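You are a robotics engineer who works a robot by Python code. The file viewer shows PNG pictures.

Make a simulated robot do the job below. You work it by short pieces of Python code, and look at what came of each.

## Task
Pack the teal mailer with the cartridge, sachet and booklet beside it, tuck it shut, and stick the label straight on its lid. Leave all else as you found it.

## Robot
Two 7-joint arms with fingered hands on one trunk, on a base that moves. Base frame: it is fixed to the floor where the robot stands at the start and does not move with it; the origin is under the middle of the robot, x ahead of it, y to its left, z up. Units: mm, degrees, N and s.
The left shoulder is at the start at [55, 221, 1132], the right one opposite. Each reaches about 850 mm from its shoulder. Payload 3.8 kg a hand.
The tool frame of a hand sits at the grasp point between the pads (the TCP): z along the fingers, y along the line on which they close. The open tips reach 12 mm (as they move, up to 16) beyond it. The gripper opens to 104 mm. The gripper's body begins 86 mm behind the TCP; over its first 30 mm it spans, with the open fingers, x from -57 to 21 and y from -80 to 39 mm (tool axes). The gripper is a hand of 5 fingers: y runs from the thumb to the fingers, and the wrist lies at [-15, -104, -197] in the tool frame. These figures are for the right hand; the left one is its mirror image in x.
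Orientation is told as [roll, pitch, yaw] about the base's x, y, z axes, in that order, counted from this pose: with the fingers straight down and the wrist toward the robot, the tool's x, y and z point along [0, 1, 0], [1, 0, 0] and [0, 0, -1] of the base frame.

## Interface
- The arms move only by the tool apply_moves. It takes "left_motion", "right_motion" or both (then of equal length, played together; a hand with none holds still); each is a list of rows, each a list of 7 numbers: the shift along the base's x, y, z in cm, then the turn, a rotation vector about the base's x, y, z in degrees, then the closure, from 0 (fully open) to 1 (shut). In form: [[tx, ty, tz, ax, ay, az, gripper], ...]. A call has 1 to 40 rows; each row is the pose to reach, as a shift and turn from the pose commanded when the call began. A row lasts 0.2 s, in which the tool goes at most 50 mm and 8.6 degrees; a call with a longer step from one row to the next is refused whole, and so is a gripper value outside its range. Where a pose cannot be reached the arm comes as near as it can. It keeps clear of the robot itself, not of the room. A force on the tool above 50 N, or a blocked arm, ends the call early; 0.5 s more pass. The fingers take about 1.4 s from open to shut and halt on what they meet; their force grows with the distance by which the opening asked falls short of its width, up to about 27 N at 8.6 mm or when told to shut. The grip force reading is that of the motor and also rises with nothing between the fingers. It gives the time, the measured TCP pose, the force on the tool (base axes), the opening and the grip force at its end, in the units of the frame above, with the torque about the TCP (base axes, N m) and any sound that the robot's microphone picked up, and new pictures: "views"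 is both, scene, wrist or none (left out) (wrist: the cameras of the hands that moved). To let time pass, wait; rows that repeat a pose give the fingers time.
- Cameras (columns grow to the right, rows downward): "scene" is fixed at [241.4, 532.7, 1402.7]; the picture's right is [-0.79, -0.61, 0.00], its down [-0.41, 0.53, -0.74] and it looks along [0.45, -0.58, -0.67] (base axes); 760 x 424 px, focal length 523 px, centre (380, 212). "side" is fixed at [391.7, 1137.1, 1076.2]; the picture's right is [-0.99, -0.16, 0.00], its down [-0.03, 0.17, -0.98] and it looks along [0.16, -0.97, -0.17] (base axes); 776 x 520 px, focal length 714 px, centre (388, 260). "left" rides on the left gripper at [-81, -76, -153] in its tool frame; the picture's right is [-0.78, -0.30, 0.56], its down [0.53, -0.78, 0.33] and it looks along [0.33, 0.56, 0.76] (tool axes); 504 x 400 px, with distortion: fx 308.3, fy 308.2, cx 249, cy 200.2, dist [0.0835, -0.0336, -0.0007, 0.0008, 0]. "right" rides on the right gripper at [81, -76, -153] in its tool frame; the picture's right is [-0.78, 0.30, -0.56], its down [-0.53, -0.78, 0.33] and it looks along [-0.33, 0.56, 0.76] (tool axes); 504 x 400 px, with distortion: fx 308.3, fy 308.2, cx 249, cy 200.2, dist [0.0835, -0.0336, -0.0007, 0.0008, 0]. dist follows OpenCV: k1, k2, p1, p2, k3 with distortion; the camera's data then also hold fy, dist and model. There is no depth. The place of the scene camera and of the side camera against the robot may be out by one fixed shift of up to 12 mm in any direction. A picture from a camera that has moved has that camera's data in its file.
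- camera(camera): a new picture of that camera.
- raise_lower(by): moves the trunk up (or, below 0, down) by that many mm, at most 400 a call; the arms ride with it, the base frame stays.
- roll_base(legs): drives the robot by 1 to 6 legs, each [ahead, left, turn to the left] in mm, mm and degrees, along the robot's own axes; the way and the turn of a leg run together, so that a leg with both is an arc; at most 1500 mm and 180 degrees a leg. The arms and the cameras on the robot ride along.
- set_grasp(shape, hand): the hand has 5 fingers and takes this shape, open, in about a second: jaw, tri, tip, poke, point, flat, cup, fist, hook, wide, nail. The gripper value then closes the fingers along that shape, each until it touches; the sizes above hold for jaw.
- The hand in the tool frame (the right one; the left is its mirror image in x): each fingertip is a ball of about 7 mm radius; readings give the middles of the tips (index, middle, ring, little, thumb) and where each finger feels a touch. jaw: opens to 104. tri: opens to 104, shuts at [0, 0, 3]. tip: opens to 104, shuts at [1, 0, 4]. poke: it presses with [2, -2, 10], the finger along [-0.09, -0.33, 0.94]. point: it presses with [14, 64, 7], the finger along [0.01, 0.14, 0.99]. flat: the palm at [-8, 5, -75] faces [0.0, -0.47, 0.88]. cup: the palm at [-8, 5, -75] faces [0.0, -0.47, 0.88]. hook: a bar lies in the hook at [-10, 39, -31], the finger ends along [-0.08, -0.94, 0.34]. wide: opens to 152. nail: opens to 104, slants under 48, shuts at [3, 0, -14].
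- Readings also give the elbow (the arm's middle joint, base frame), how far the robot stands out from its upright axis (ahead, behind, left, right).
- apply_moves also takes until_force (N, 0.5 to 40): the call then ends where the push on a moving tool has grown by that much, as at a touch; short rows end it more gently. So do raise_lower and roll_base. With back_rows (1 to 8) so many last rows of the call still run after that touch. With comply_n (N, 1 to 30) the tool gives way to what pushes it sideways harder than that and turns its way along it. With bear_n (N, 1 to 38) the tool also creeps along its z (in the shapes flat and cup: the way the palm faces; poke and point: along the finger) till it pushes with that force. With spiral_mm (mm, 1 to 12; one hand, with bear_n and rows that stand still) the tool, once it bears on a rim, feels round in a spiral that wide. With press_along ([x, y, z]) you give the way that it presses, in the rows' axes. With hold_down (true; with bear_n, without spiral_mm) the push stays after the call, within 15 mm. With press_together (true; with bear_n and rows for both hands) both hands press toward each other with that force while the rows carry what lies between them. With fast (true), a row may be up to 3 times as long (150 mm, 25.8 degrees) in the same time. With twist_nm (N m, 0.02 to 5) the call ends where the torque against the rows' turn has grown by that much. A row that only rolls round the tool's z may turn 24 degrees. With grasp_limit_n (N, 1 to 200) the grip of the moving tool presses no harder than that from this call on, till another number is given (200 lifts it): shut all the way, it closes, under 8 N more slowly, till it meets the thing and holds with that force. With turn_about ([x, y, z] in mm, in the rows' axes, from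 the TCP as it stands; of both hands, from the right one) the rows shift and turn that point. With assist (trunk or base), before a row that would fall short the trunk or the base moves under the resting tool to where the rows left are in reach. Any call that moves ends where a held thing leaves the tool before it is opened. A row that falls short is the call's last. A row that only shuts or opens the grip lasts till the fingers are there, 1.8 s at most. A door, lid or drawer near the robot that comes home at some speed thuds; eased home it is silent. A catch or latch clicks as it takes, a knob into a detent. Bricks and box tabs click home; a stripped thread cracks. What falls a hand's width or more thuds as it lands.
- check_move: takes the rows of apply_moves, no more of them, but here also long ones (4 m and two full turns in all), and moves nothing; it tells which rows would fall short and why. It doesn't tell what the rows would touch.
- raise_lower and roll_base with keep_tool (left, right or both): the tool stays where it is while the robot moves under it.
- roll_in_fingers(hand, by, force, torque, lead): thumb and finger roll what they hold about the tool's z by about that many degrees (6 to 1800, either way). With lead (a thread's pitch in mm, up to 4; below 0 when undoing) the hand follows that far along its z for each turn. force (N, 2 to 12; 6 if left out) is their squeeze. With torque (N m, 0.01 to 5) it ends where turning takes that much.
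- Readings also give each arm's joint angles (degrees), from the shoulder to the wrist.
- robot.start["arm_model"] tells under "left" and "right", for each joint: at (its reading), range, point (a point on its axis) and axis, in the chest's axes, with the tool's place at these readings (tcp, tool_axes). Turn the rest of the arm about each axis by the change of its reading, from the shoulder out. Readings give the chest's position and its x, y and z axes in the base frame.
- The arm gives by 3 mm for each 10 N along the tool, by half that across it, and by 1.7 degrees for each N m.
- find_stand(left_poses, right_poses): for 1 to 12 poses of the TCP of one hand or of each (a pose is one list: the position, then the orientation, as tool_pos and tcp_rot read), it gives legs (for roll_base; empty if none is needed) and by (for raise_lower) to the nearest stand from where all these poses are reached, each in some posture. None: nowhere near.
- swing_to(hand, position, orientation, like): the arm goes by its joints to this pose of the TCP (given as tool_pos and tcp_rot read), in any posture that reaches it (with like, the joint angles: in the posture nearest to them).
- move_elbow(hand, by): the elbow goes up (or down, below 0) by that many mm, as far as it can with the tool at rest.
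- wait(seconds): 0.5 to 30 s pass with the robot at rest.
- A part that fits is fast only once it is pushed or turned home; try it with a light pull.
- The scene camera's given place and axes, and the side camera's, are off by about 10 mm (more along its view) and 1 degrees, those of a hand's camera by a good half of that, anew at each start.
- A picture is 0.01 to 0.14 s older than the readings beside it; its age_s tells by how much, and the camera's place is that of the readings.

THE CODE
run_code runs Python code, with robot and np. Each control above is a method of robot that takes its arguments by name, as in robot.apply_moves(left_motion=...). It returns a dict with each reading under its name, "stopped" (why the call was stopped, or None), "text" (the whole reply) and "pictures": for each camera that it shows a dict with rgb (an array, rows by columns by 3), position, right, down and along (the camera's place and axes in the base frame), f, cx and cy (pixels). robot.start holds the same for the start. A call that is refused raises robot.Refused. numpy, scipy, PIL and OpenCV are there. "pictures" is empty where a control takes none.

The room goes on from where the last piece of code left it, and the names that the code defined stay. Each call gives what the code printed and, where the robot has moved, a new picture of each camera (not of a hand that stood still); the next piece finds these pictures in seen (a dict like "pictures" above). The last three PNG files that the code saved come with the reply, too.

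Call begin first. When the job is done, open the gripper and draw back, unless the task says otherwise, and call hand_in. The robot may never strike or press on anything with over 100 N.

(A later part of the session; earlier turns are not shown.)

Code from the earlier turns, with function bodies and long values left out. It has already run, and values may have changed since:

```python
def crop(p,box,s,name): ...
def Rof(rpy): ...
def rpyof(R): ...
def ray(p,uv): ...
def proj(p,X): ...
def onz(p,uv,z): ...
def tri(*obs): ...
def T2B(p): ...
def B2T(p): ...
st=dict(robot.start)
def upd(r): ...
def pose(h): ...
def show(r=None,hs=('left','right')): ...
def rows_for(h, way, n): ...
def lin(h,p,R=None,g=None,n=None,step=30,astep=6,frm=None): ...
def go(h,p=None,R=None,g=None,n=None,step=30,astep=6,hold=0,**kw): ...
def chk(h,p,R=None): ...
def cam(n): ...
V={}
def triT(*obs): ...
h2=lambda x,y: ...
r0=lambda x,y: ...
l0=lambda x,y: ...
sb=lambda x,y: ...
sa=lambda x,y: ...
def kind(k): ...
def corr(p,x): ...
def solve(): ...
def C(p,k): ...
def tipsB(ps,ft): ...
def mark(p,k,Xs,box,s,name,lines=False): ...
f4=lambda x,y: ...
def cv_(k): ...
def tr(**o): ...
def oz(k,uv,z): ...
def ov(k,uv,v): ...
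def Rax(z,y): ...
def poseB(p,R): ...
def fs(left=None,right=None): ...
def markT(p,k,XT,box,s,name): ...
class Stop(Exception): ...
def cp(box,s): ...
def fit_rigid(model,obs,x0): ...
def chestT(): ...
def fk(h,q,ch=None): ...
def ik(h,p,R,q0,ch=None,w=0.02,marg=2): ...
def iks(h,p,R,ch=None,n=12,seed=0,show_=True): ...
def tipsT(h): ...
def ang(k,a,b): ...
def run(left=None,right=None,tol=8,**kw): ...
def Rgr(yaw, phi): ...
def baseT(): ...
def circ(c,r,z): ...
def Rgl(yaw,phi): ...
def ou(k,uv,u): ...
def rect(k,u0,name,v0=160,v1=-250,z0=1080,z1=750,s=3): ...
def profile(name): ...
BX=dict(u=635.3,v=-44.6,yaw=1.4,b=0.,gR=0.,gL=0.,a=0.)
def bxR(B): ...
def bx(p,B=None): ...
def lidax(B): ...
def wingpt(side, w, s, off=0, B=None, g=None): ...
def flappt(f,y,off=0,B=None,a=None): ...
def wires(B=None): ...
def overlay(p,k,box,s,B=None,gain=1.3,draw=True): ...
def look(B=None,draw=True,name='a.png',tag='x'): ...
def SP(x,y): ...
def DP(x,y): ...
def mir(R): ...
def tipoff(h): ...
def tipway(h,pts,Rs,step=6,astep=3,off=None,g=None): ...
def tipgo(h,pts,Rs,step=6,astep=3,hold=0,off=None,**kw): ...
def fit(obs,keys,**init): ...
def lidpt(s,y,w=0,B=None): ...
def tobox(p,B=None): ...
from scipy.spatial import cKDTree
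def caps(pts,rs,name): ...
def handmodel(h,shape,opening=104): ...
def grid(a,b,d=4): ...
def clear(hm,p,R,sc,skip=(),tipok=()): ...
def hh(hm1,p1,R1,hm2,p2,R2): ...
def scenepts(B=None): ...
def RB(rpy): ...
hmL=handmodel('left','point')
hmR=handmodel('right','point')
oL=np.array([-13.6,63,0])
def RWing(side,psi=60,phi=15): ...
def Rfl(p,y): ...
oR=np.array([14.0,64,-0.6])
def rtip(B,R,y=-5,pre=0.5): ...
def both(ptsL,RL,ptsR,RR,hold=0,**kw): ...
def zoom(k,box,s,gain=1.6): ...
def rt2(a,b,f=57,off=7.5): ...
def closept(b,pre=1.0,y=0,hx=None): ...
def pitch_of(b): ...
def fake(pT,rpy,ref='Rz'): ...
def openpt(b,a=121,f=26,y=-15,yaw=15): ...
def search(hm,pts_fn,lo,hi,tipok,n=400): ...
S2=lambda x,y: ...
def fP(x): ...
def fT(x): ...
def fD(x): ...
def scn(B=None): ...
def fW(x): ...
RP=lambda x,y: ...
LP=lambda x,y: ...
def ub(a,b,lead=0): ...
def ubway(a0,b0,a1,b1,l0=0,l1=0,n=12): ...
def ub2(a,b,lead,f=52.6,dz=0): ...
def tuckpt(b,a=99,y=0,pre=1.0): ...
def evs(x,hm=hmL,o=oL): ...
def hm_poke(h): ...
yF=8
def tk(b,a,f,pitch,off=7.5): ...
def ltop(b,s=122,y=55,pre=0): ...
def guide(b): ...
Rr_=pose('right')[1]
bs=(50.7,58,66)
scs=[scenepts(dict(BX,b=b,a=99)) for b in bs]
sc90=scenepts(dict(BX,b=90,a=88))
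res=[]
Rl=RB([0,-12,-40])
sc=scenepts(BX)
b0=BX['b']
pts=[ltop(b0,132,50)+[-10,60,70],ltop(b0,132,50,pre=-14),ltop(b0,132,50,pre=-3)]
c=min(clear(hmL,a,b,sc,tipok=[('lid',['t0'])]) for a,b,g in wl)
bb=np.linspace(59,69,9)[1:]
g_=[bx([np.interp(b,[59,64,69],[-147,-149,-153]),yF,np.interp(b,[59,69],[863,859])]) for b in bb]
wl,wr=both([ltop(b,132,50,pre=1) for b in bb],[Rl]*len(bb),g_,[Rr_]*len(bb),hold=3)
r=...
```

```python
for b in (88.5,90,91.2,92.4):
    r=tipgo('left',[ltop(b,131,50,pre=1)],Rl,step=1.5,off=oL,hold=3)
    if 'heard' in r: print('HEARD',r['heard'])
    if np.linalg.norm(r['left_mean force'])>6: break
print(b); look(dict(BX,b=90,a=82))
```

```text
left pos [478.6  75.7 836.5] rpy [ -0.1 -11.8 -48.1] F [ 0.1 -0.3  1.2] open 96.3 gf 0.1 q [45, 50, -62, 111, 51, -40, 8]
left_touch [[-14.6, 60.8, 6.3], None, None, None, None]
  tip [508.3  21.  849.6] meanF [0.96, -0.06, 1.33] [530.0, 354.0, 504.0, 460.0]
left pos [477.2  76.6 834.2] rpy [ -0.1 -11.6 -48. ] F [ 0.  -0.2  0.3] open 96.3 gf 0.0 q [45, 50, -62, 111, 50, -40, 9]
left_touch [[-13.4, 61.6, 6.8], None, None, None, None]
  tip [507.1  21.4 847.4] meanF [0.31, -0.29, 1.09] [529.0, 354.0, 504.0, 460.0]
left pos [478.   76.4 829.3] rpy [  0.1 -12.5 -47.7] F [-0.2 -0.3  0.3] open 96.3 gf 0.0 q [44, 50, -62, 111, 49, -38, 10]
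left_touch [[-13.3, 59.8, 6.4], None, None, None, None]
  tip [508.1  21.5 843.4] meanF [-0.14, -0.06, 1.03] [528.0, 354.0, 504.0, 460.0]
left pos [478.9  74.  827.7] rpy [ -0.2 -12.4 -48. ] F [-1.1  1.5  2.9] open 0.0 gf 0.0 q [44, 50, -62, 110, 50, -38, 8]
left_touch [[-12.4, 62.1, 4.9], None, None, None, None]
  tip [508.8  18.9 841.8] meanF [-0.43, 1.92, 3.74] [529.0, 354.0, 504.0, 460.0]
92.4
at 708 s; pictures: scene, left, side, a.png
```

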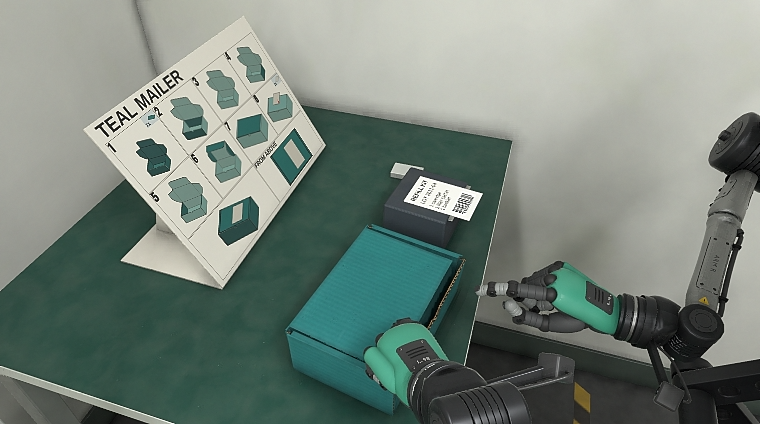

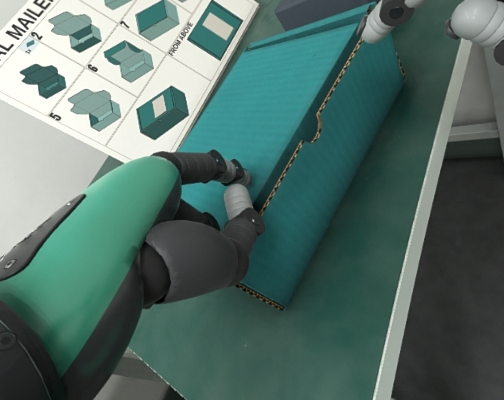

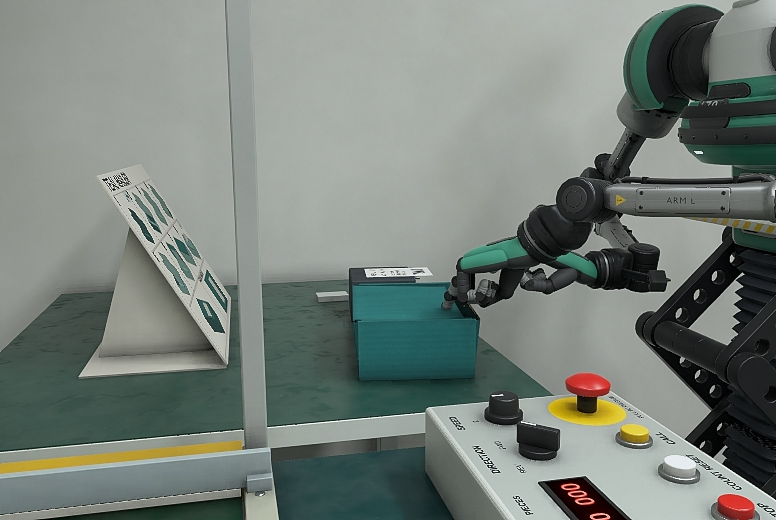

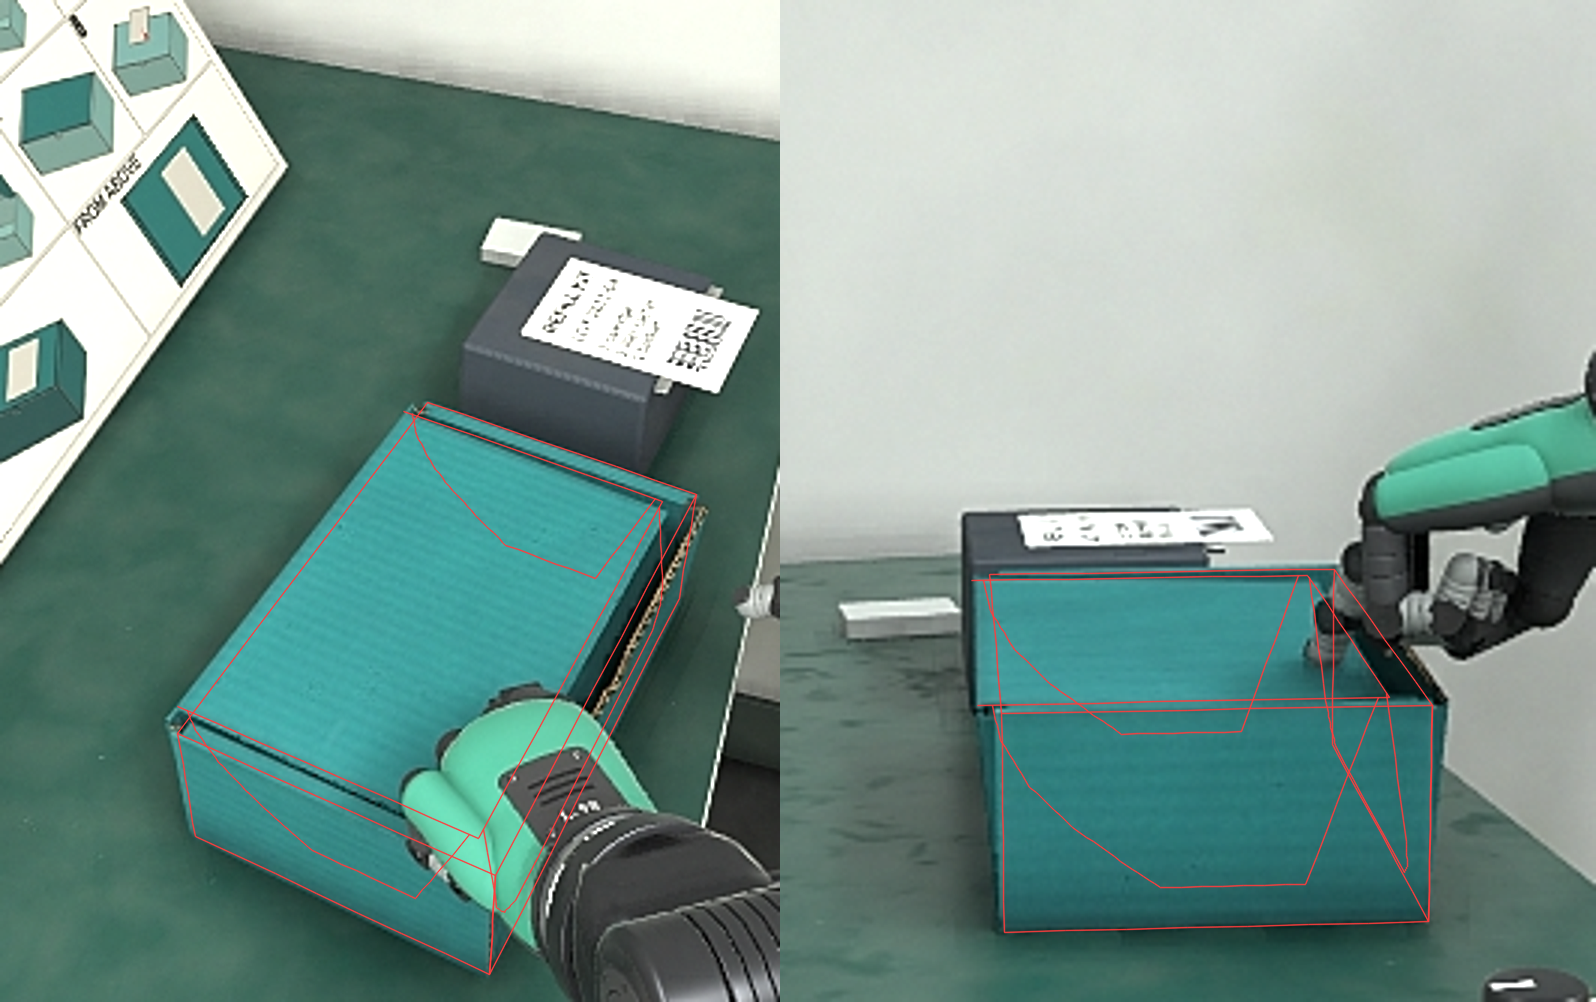

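```python
BX.update(b=92,a=82)
Rq=Rfl(-42,10); pL,RL_=pose('left')
sc=scenepts(BX); sc['table']=cKDTree(np.array([[x,y,759.7] for x in grid(420,800,6) for y in grid(-300,185,6)]))
pts=[bx([-190,-35,845]),bx([-172,-35,832])]
wr=tipway('right',pts,Rq,step=10,astep=4,off=oR)
c=min(clear(hmR,a,b,sc) for a,b,g in wr); c2=min(hh(hmL,pL,RL_,hmR,a,b) for a,b,g in wr); print(c,c2)
if c[0]>5 and c2[0]>10:
    run(right=wr+[wr[-1]]*2)
    r=run(left=[(pL,RL_,0)]*6,bear_n=6,press_along=[0,0,-1],hold_down=True); print(B2T(r['left_wrist_force']),r.get('left_touch'))
    for X in (-167,-164,-161,-158.5):
        r=tipgo('right',[bx([X,-35,832])],Rq,step=1.5,off=oR,hold=3); print(tobox(tipsT('right')[0]))
        if np.linalg.norm(r['right_mean force'])>4.5: break
    look()
```

```text
(15.3, 'walls', 't0') (84.4, 't0', 't0')
right pos [403.6 -72.7 789.4] rpy [  0.2 -42.2   1.5] F [-0.2  0.2  0.2] open 96.1 gf 0.0 q [15, 43, -72, 117, -61, -68, 98]
left_touch [[-14.2, 62.5, 4.6], None, None, None, None]
left pos [478.2  74.3 826.1] rpy [ -0.3 -12.6 -48.1] F [0.  2.7 5.8] open 0.0 gf 0.0 q [44, 50, -62, 110, 50, -38, 8]
left_touch [[-14.7, 61.9, 3.7], None, None, None, None]
[0.  2.7 5.8] [[-14.7, 61.9, 3.7], None, None, None, None]
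right pos [406.7 -71.2 788.7] rpy [  0.1 -41.9   2.3] F [ 0.2 -0.2  0.8] open 96.1 gf 0.0 q [16, 44, -72, 117, -60, -67, 98]
left_touch [[-13.6, 61.6, 3.6], None, None, None, None]
  tip [452.1 -56.3 830.4] meanF [-0.34, 0.11, -0.16] [529.0, 354.0, 504.0, 470.0]
[-168.8  -34.3  830.4]
right pos [408.5 -73.2 789.1] rpy [ -0.1 -41.9   2.4] F [-2.2  1.   0.5] open 96.1 gf 0.1 q [16, 44, -72, 117, -60, -67, 98]
left_touch [[-12.4, 61.8, 4.0], None, None, None, None]
right_touch [[10.0, 67.9, 6.3], None, None, None, None]
  tip [453.4 -56.6 828.5] meanF [-1.73, 0.72, 0.26] [529.0, 354.0, 504.0, 472.0]
[-167.5  -34.4  828.5]
right pos [413.  -74.4 787.2] rpy [ -0.3 -42.2   2.2] F [-4.  -0.2 -0.2] open 96.1 gf 0.0 q [16, 44, -71, 116, -60, -67, 99]
left_touch [[-12.4, 62.3, 4.4], None, None, None, None]
right_touch [[9.5, 67.6, 5.0], None, None, None, None]
  tip [458.7 -59.7 829.4] meanF [-4.33, -0.01, 0.09] [529.0, 354.0, 503.0, 471.0]
[-161.8  -36.7  829.4]
right pos [417.5 -75.7 788.3] rpy [ -0.2 -41.8   2.1] F [-4.1  0.4 -2.5] open 96.1 gf 0.0 q [17, 44, -72, 116, -59, -67, 98]
left_touch [[-14.1, 61.8, 4.6], None, None, None, None]
right_touch [[9.6, 68.1, 4.8], None, None, None, None]
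  tip [463.5 -60.1 829.4] meanF [-4.22, -0.24, -1.54] [530.0, 354.0, 503.0, 471.0]
[-157.   -36.5  829.4]
at 717 s; pictures: scene, right, side, a.png
```

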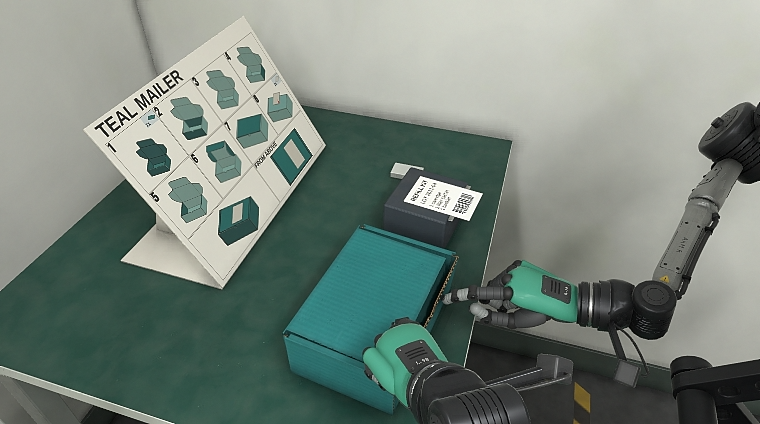

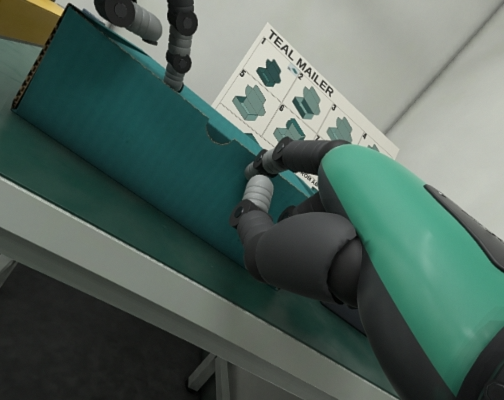

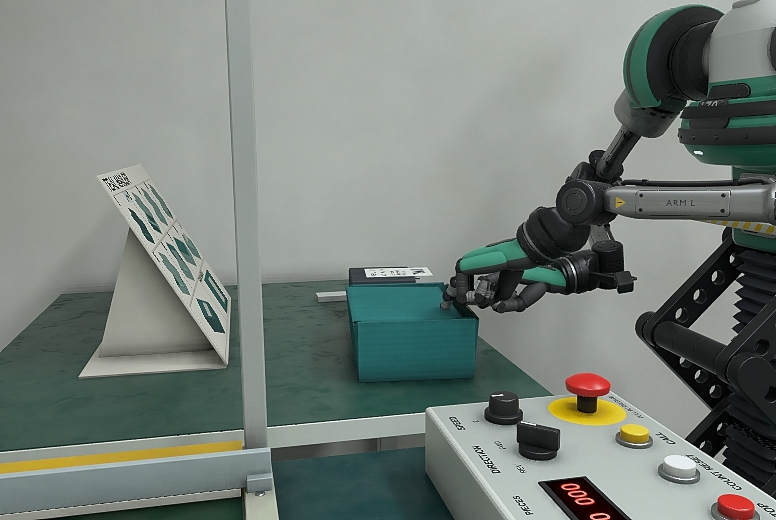

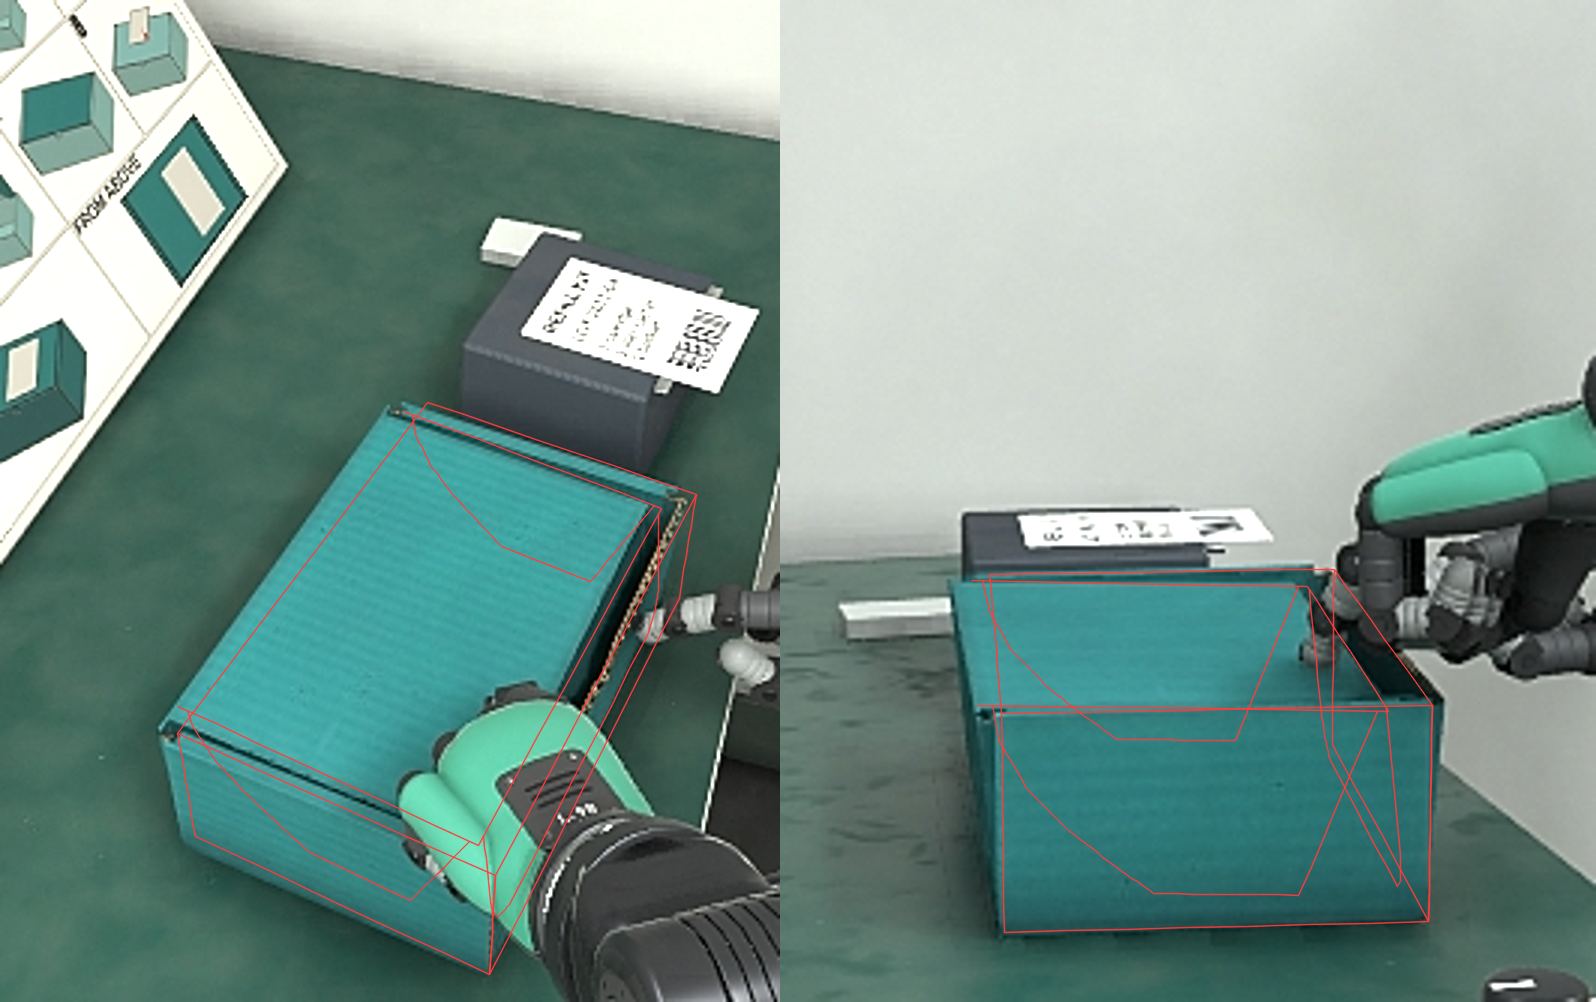

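```python
tipgo('right',[bx([-185,-37,835]),bx([-200,-60,860])],Rq,step=5,off=oR)
t=tipsT('left')[0]
r=tipgo('left',[t+[0,0,6],t+[0,0,12]],RL_,step=1.5,off=oL,hold=4)
r=tipgo('left',[t+[0,0,24]],RL_,step=2,off=oL,hold=4)
r=tipgo('left',[t+[0,0,60],t+[0,200,110]],RL_,step=15,off=oL,hold=2)
upd(robot.wait(seconds=3))
look(draw=False)
```

```text
right pos [373.3 -92.3 816.7] rpy [  0.  -42.    2.1] F [-0.5  0.5  0.7] open 0.0 gf 0.1 q [12, 51, -72, 127, -62, -71, 97]
left_touch [[-14.3, 60.5, 5.1], None, None, None, None]
  tip [419.3 -76.4 858.6] meanF  [530.0, 354.0, 504.0, 495.0]
left pos [477.3  75.  834.1] rpy [  0.1 -11.3 -48.1] F [-0.1 -0.1  0. ] open 0.0 gf 0.0 q [45, 50, -62, 111, 50, -41, 9]
  tip [508.3  19.8 847.3] meanF [0.03, 0.12, -0.15] [530.0, 354.0, 503.0, 495.0]
left pos [479.2  73.2 853.1] rpy [ -0.4 -12.1 -48. ] F [ 0.5  0.2 -0.1] open 0.0 gf 0.1 q [46, 50, -60, 113, 52, -42, 9]
  tip [510.1  18.2 867.3] meanF [-0.02, -0.06, -0.11] [530.0, 354.0, 505.0, 495.0]
left pos [479.7 274.7 936.8] rpy [  0.2 -12.5 -48.1] F [-0.6  0.   0.2] open 0.0 gf 0.0 q [43, 82, -47, 112, 105, -39, -33]
  tip [510.5 219.7 951.3] meanF [-0.09, 0.04, 0.23] [530.0, 354.0, 575.0, 495.0]
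at 733 s; pictures: scene, right, left, side, a.png
```

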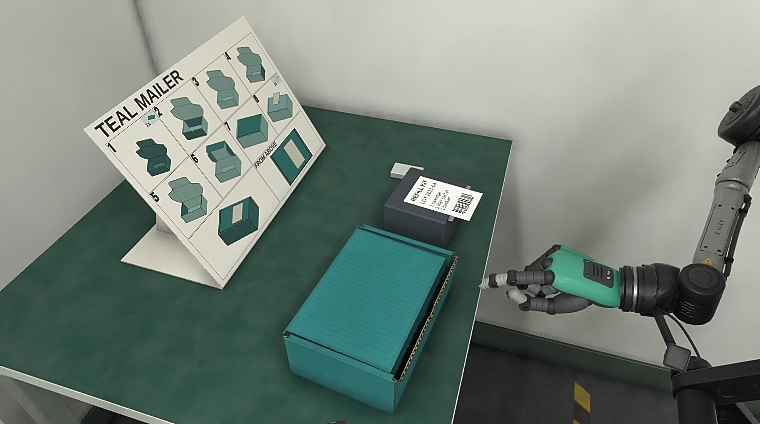

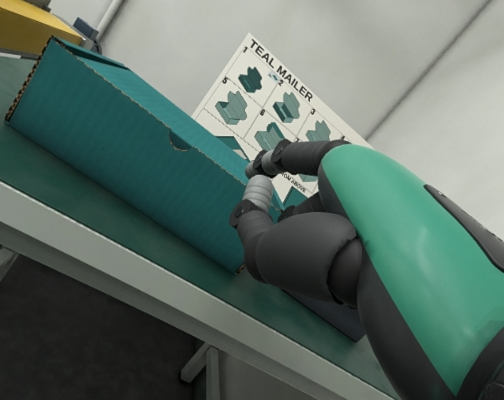

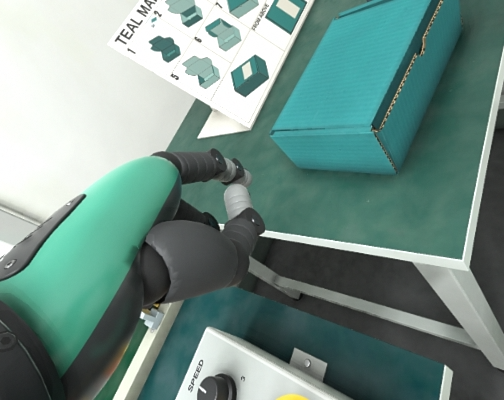

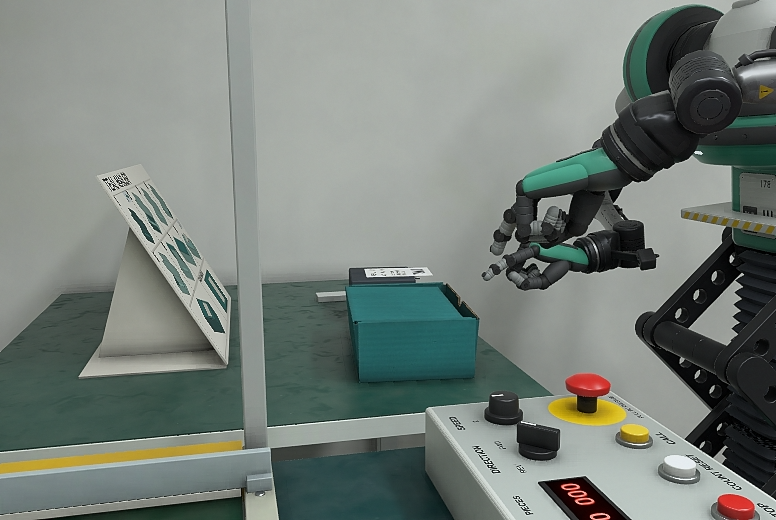

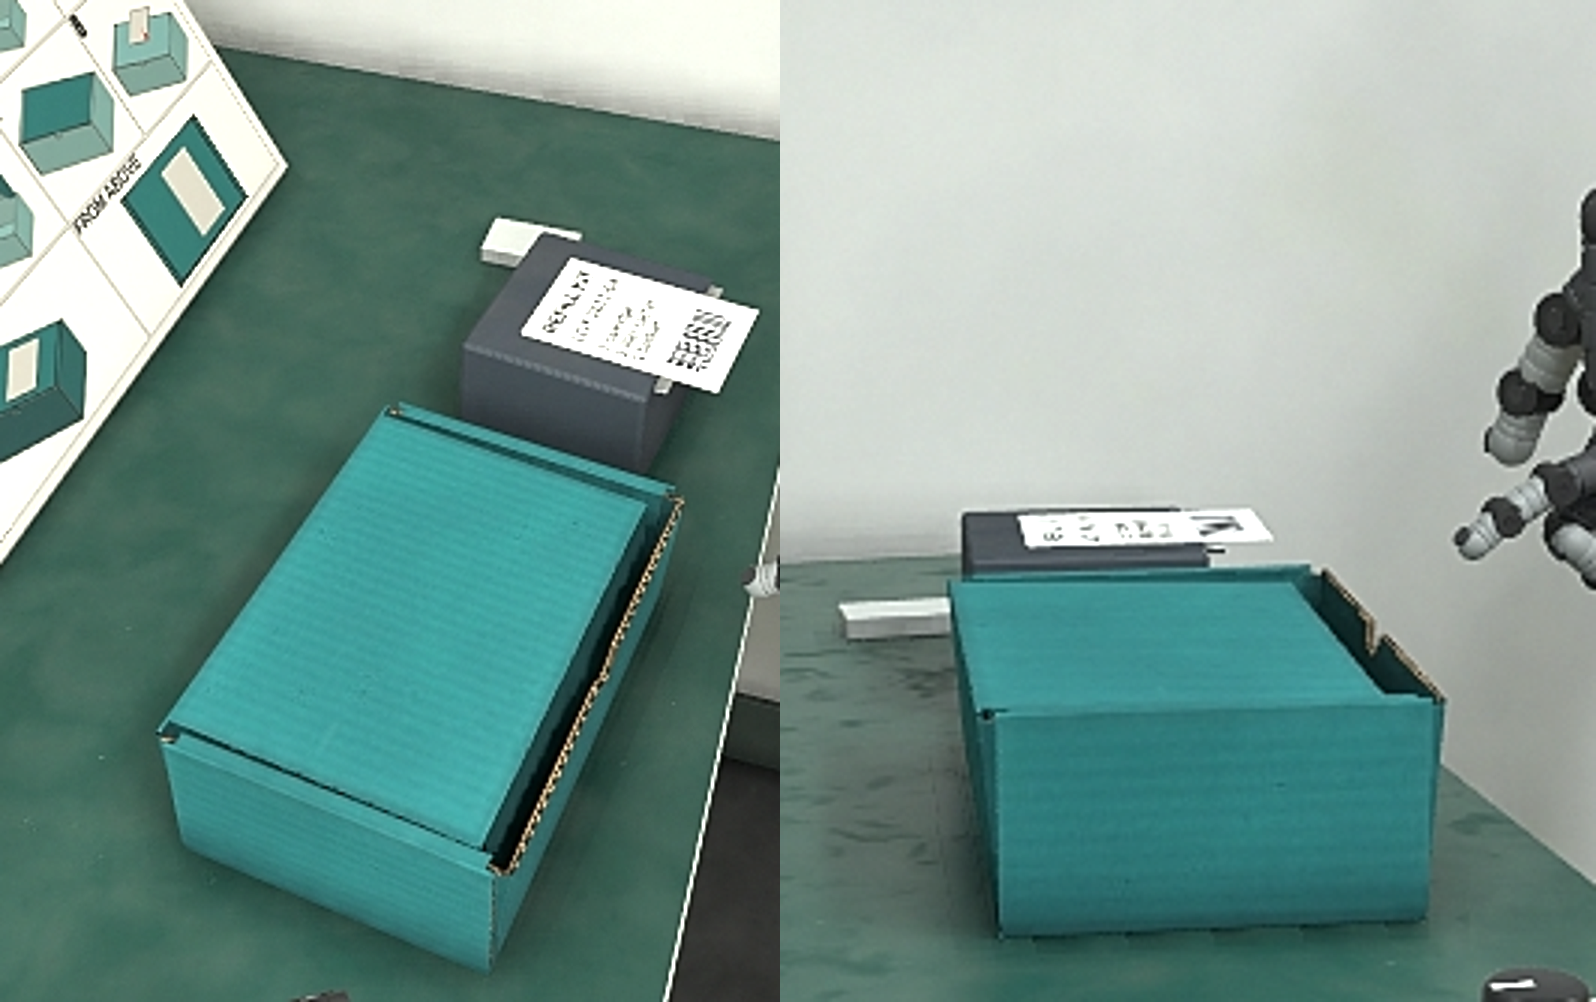

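```python
V['Lx']=cam('left')
obs=[('Sx','FLb',SP(490,973)),('Sx','BLb',SP(184,846)),('Sx','BRt',SP(403,403)),('Sx','FRt',SP(676,486)),('Sx','BLt',SP(167,742)),('Sx','FLt',SP(490,872)),('Sx','cL',SP(486,840)),('Sx','cR',SP(646,503)),
('Dx','BLb',DP(1001,935)),('Dx','FLb',DP(1425,918)),('Dx','BLt',DP(997,716)),('Dx','cR',DP(1297,583))]
fit(obs,['u','v','yaw','b','hx'],b=91,yaw=-6)
def walls():
    pass
print('front rim',[tobox(oz('Sx',uv,839)).tolist() for uv in (SP(508,870),SP(681,500))],'back top',[tobox(oz('Sx',uv,839)).tolist() for uv in (SP(160,730),SP(388,407))])
sc=scenepts(BX); sc['table']=cKDTree(np.array([[x,y,759.7] for x in grid(420,800,6) for y in grid(-300,185,6)]))
Rq=Rfl(-42,10); pr=bx([-167,25,830])-Rq@oR
for pl in (0,5,10):
    for yl in (-10,-25):
        R=RB([0,pl,yl]); p=bx([BX['hx']+9,25,830])-R@oL
        print(pl,yl,clear(hmL,p,R,sc,tipok=[('walls',['t0']),('lid',['t0'])]),hh(hmL,p,R,hmR,pr,Rq),np.linalg.norm(p+R@np.array([15,-104,-197.])-[53,232,1165]).round())
iks('left',p,R,n=4)
```

```text
{'u': 630.6, 'v': -40.3, 'yaw': -5.6, 'b': 91.1, 'gR': 93.8, 'gL': 90.2, 'a': 82, 'hx': 3.8} res [1.1 0.6 0.4 0.4 0.1 0.8 0.3 0.9 0.5 0.7 0.5 0.8]
front rim [[-155.2, 114.3, 839.0], [-155.8, -109.9, 839.0]] back top [[5.8, 114.0, 839.0], [5.5, -110.5, 839.0]]
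0 -10 (3.2, 'lid', 'f0') (107.3, 'th', 't0') 493.0
0 -25 (3.2, 'lid', 'f0') (110.3, 'cam', 'f0') 503.0
5 -10 (4.2, 'walls', 'f0') (115.0, 'th', 't0') 507.0
5 -25 (4.3, 'lid', 'f0') (121.7, 'th', 't0') 516.0
10 -10 (5.3, 'walls', 'f0') (122.8, 'th', 't0') 522.0
10 -25 (5.3, 'lid', 'f0') (128.5, 'th', 't0') 532.0
  q [45, -16, -7, 66, 0, -81, -17] elbow [235. 151. 985.] wrist [ 548.   74. 1053.]
at 733 s; pictures: none, as the robot has not moved
```

```python
BX['hx']=5
Rl=RB([0,4,-25]); sc=scenepts(BX); sc['table']=cKDTree(np.array([[x,y,759.7] for x in grid(420,800,6) for y in grid(-300,185,6)]))
wl=tipway('left',[bx([-20,110,910]),bx([22,25,870]),bx([20,25,831])],Rl,step=18,astep=5,off=oL)
wr=tipway('right',[bx([-195,0,850]),bx([-171,25,830])],Rq,step=12,astep=4,off=oR)
c=min(clear(hmL,a,b,sc) for a,b,g in wl); c2=min(clear(hmR,a,b,sc) for a,b,g in wr); print(c,c2)
print(robot.check_move(left_motion=rows_for('left',wl,len(wl)))['text'][:40])
if c[0]>2 and c2[0]>2:
    run(left=wl+[wl[-1]]*2); run(right=wr+[wr[-1]]*2)
    print(tobox(tipsT('left')[0]),tobox(tipsT('right')[0]),st['stands out'])
    def sq(XL,XR,n=3):
        a=tipway('left',[bx([XL,25,831])],Rl,step=99,off=oL)[-1]; b=tipway('right',[bx([XR,25,830])],Rq,step=99,off=oR)[-1]
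        r=run(left=lin('left',a[0],a[1],n=n)+[a]*3,right=lin('right',b[0],b[1],n=n)+[b]*3)
        print('  ',tobox(tipsT('left')[0]),tobox(tipsT('right')[0]),B2T(r['left_mean force']),B2T(r['right_mean force'])); return r
    for XL,XR in ((14.5,-166),(11.5,-163),(9,-160.5),(7.5,-158.5)):
        r=sq(XL,XR)
        if max(np.linalg.norm(r['left_mean force']),np.linalg.norm(r['right_mean force']))>8: break
    look()
```

```text
(6.2, 'walls', 't0') (14.4, 'walls', 't0')
every row is in reach
left fingertips at
left pos [605.6  27.  836.2] rpy [  0.    3.9 -30.6] F [-0.3  0.   0.3] open 0.0 gf 0.0 q [65, 20, -67, 71, 50, -59, 18]
right pos [417.2 -16.6 787.9] rpy [  0.3 -42.3   4.3] F [-0.2  0.2  0.4] open 0.0 gf 0.0 q [18, 34, -73, 112, -60, -67, 94]
[ 20.   25.8 832.6] [-171.6   24.9  830.1] [666.0, 354.0, 371.0, 428.0]
left pos [600.   28.3 834.7] rpy [  0.    3.9 -30.6] F [-1.1 -0.   0.3] open 0.0 gf 0.1 q [65, 20, -67, 73, 49, -60, 19]
right pos [420.7 -16.3 785.7] rpy [  0.1 -41.9   4.4] F [ 0.2 -0.3 -0.6] open 0.0 gf 0.0 q [18, 34, -73, 111, -59, -66, 94]
   [ 12.9  26.5 830.5] [-167.8   25.7  827.5] [ 0.   0.2 -0.2] [ 0.3  0.2 -0.3]
left pos [597.8  25.  836.2] rpy [ -0.1   4.  -30.3] F [ 3.5 -0.1 -0.1] open 0.0 gf 0.1 q [65, 20, -67, 74, 49, -60, 20]
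right pos [424.7 -16.7 787.7] rpy [  0.1 -42.    4.5] F [-4.4 -0.1 -0.7] open 96.1 gf 0.1 q [20, 34, -74, 111, -59, -66, 94]
left_touch [[-14.3, 57.9, -7.4], None, None, None, None]
right_touch [[11.6, 67.8, 6.5], None, None, None, None]
   [ 13.6  23.7 831.7] [-165.3   25.9  828.3] [ 2.9 -0.2 -0.2] [-3.6  0.3  0.1]
left pos [594.9  28.1 835.2] rpy [  0.    3.9 -30.2] F [ 4.4 -1.3 -0.5] open 96.1 gf 0.0 q [64, 21, -67, 75, 48, -60, 20]
right pos [427.7 -18.7 786.6] rpy [ -0.  -42.1   4.7] F [-5.1  1.8  0.8] open 0.0 gf 0.1 q [20, 34, -74, 110, -59, -66, 94]
left_touch [[-16.0, 57.4, -4.9], None, None, None, None]
right_touch [[9.7, 68.8, 4.9], None, None, None, None]
   [  7.8  26.5 831.3] [-160.2   24.6  827.1] [ 4.6 -0.7  0.2] [-4.6  1.4  0.4]
left pos [594.6  27.6 836.5] rpy [  0.2   4.1 -30.5] F [ 4.7 -0.4 -0.2] open 96.1 gf 0.0 q [64, 21, -68, 75, 48, -60, 20]
right pos [429.9 -17.6 786.2] rpy [ -0.1 -41.9   4.4] F [-3.9  0.1  0.1] open 96.0 gf 0.0 q [20, 34, -73, 110, -58, -66, 94]
left_touch [[-15.8, 56.9, -6.6], None, None, None, None]
right_touch [[9.7, 68.8, 4.8], None, None, None, None]
   [  7.3  25.7 832.4] [-158.6   25.5  828.7] [ 4.2 -0.3  0.9] [-4.6  0.3  0.4]
at 746 s; pictures: scene, right, left, side, a.png
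```

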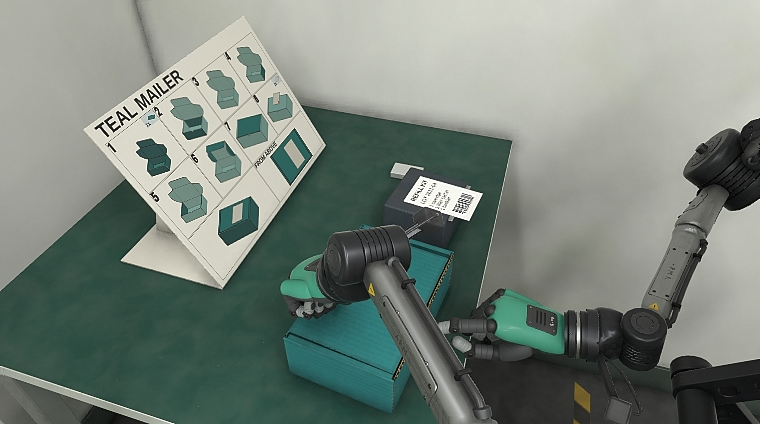

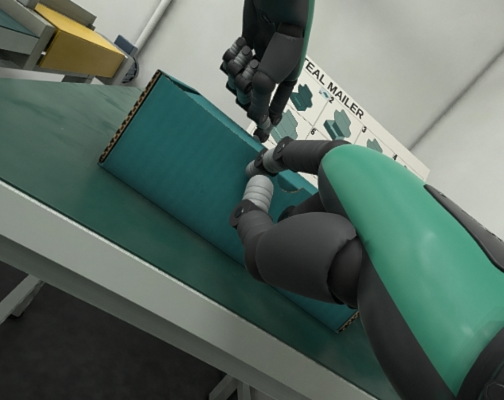

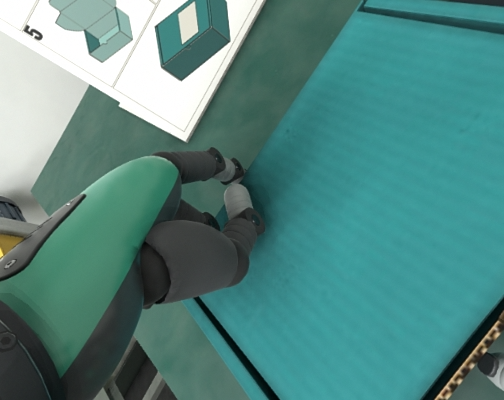

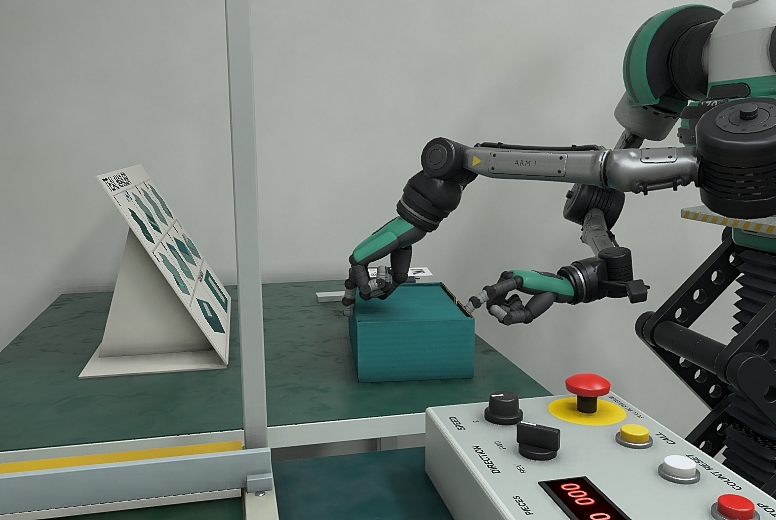

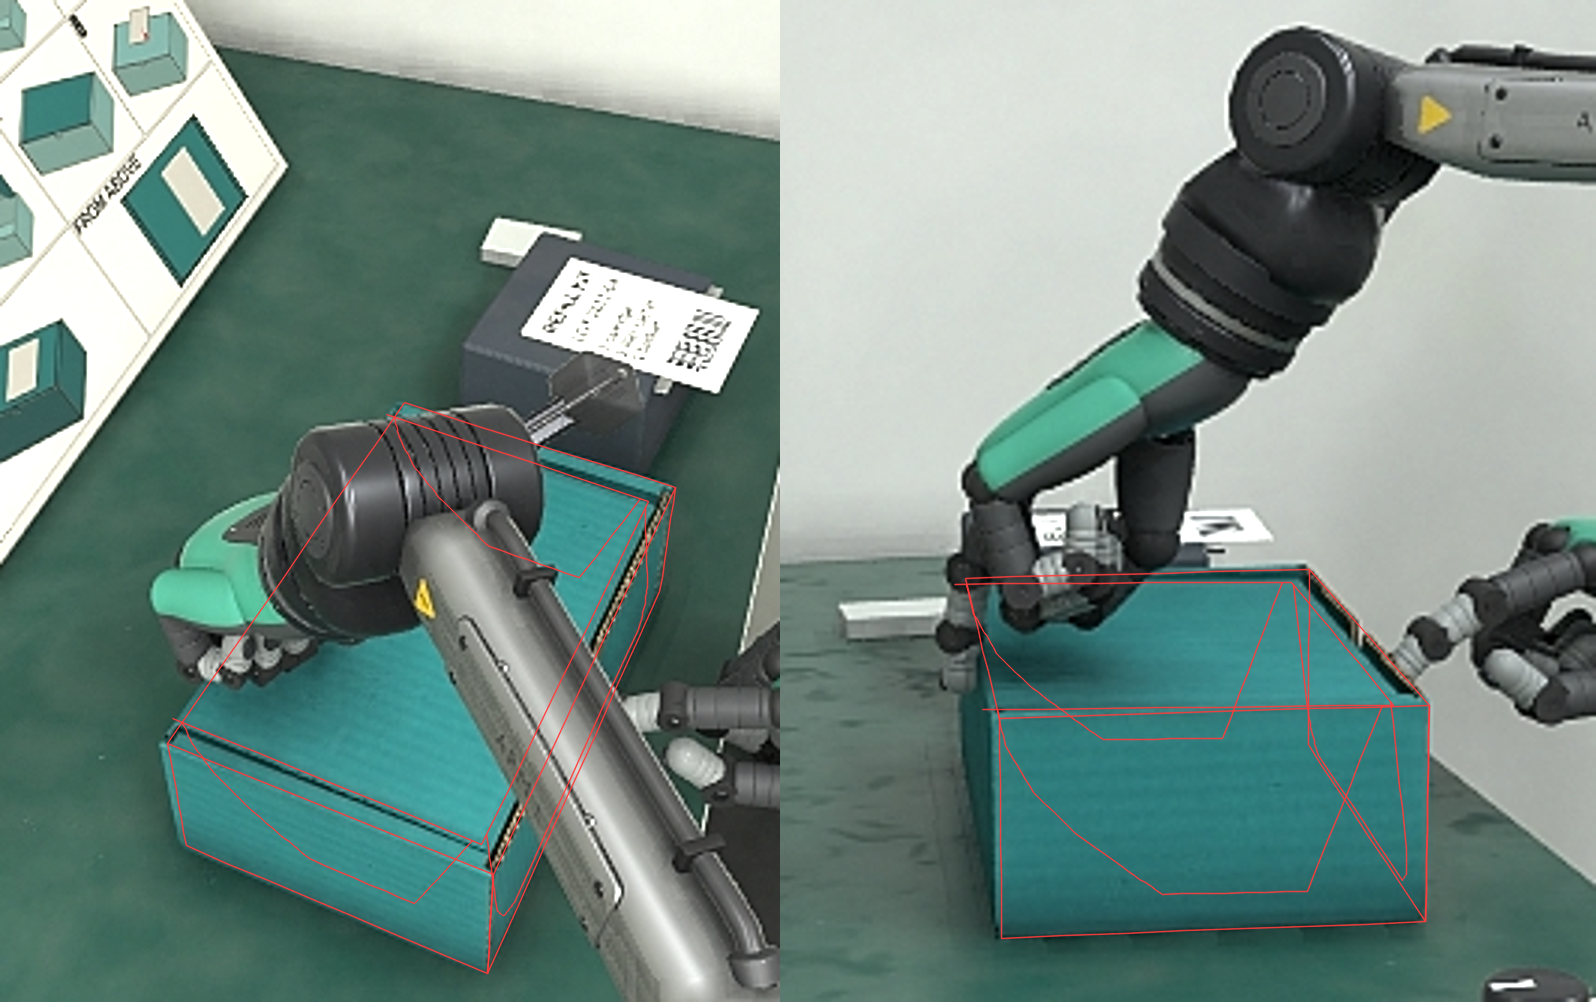

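```python
for XL,XR in ((6,-157.3),(5,-156.3)):
    r=sq(XL,XR,n=2)
    if max(np.linalg.norm(r['left_mean force']),np.linalg.norm(r['right_mean force']))>7: break
r=sq(20,-172,n=8)
tipgo('left',[bx([21,25,875]),bx([-20,110,920]),np.array([510,220,950.])],Rl,step=18,off=oL)
tipgo('right',[bx([-200,0,850]),bx([-205,-60,870])],Rq,step=15,off=oR)
upd(robot.wait(seconds=2))
look(draw=False)
```

```text
left pos [591.6  27.  836.3] rpy [ -0.1   4.  -30.5] F [4.2 0.1 2.2] open 0.0 gf 0.0 q [64, 22, -67, 76, 48, -60, 20]
right pos [430.  -18.4 788. ] rpy [ -0.1 -41.9   4.3] F [-4.3  0.4  0.1] open 96.0 gf 0.0 q [20, 34, -73, 110, -58, -66, 94]
left_touch [[-14.3, 57.0, -6.5], None, None, None, None]
right_touch [[10.0, 68.7, 5.0], None, None, None, None]
   [  5.4  24.9 831.7] [-158.5   24.5  829.9] [5.  1.  1.1] [-4.9 -0.3  0.7]
left pos [590.2  29.2 835.1] rpy [ -0.1   4.1 -30.4] F [ 7.3 -0.3  0.1] open 0.0 gf 0.1 q [64, 22, -67, 76, 48, -60, 21]
right pos [430.2 -16.9 786.4] rpy [ -0.1 -42.3   4.7] F [-8.4 -0.9 -0.5] open 0.1 gf 0.1 q [20, 34, -73, 110, -59, -66, 95]
left_touch [[-16.5, 58.4, -6.0], None, None, None, None]
right_touch [[10.9, 69.1, 5.3], None, None, None, None]
   [  4.8  25.5 831.2] [-159.6   25.6  828.8] [ 6.8 -0.4  0.6] [-7.8 -0.4  0.9]
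left pos [604.   25.4 833.2] rpy [  0.    4.2 -31.3] F [-0.5 -0.1  0.3] open 96.3 gf 0.0 q [65, 19, -67, 71, 50, -59, 17]
right pos [418.5 -16.2 785.4] rpy [  0.  -41.8   4.3] F [ 0.1  0.1 -0.3] open 96.0 gf 0.1 q [19, 34, -74, 111, -60, -67, 94]
   [ 16.5  22.6 829. ] [-169.5   23.5  827.6] [ 0.3 -0.1 -0.1] [0.1 0.3 0.3]
left pos [462.5 263.1 954.4] rpy [  0.2   4.  -30.6] F [ 0.9  0.8 -0.5] open 96.3 gf 0.0 q [56, 76, -51, 119, 76, -62, 11]
  tip [508.3 218.8 950.3] meanF  [522.0, 354.0, 571.0, 427.0]
right pos [376.7 -97.3 828.5] rpy [  0.1 -41.8   4.3] F [0.4 0.  1.2] open 96.0 gf 0.0 q [14, 54, -72, 129, -60, -68, 98]
  tip [422.4 -81.6 870.7] meanF  [522.0, 354.0, 571.0, 508.0]
at 760 s; pictures: scene, right, left, side, a.png
```

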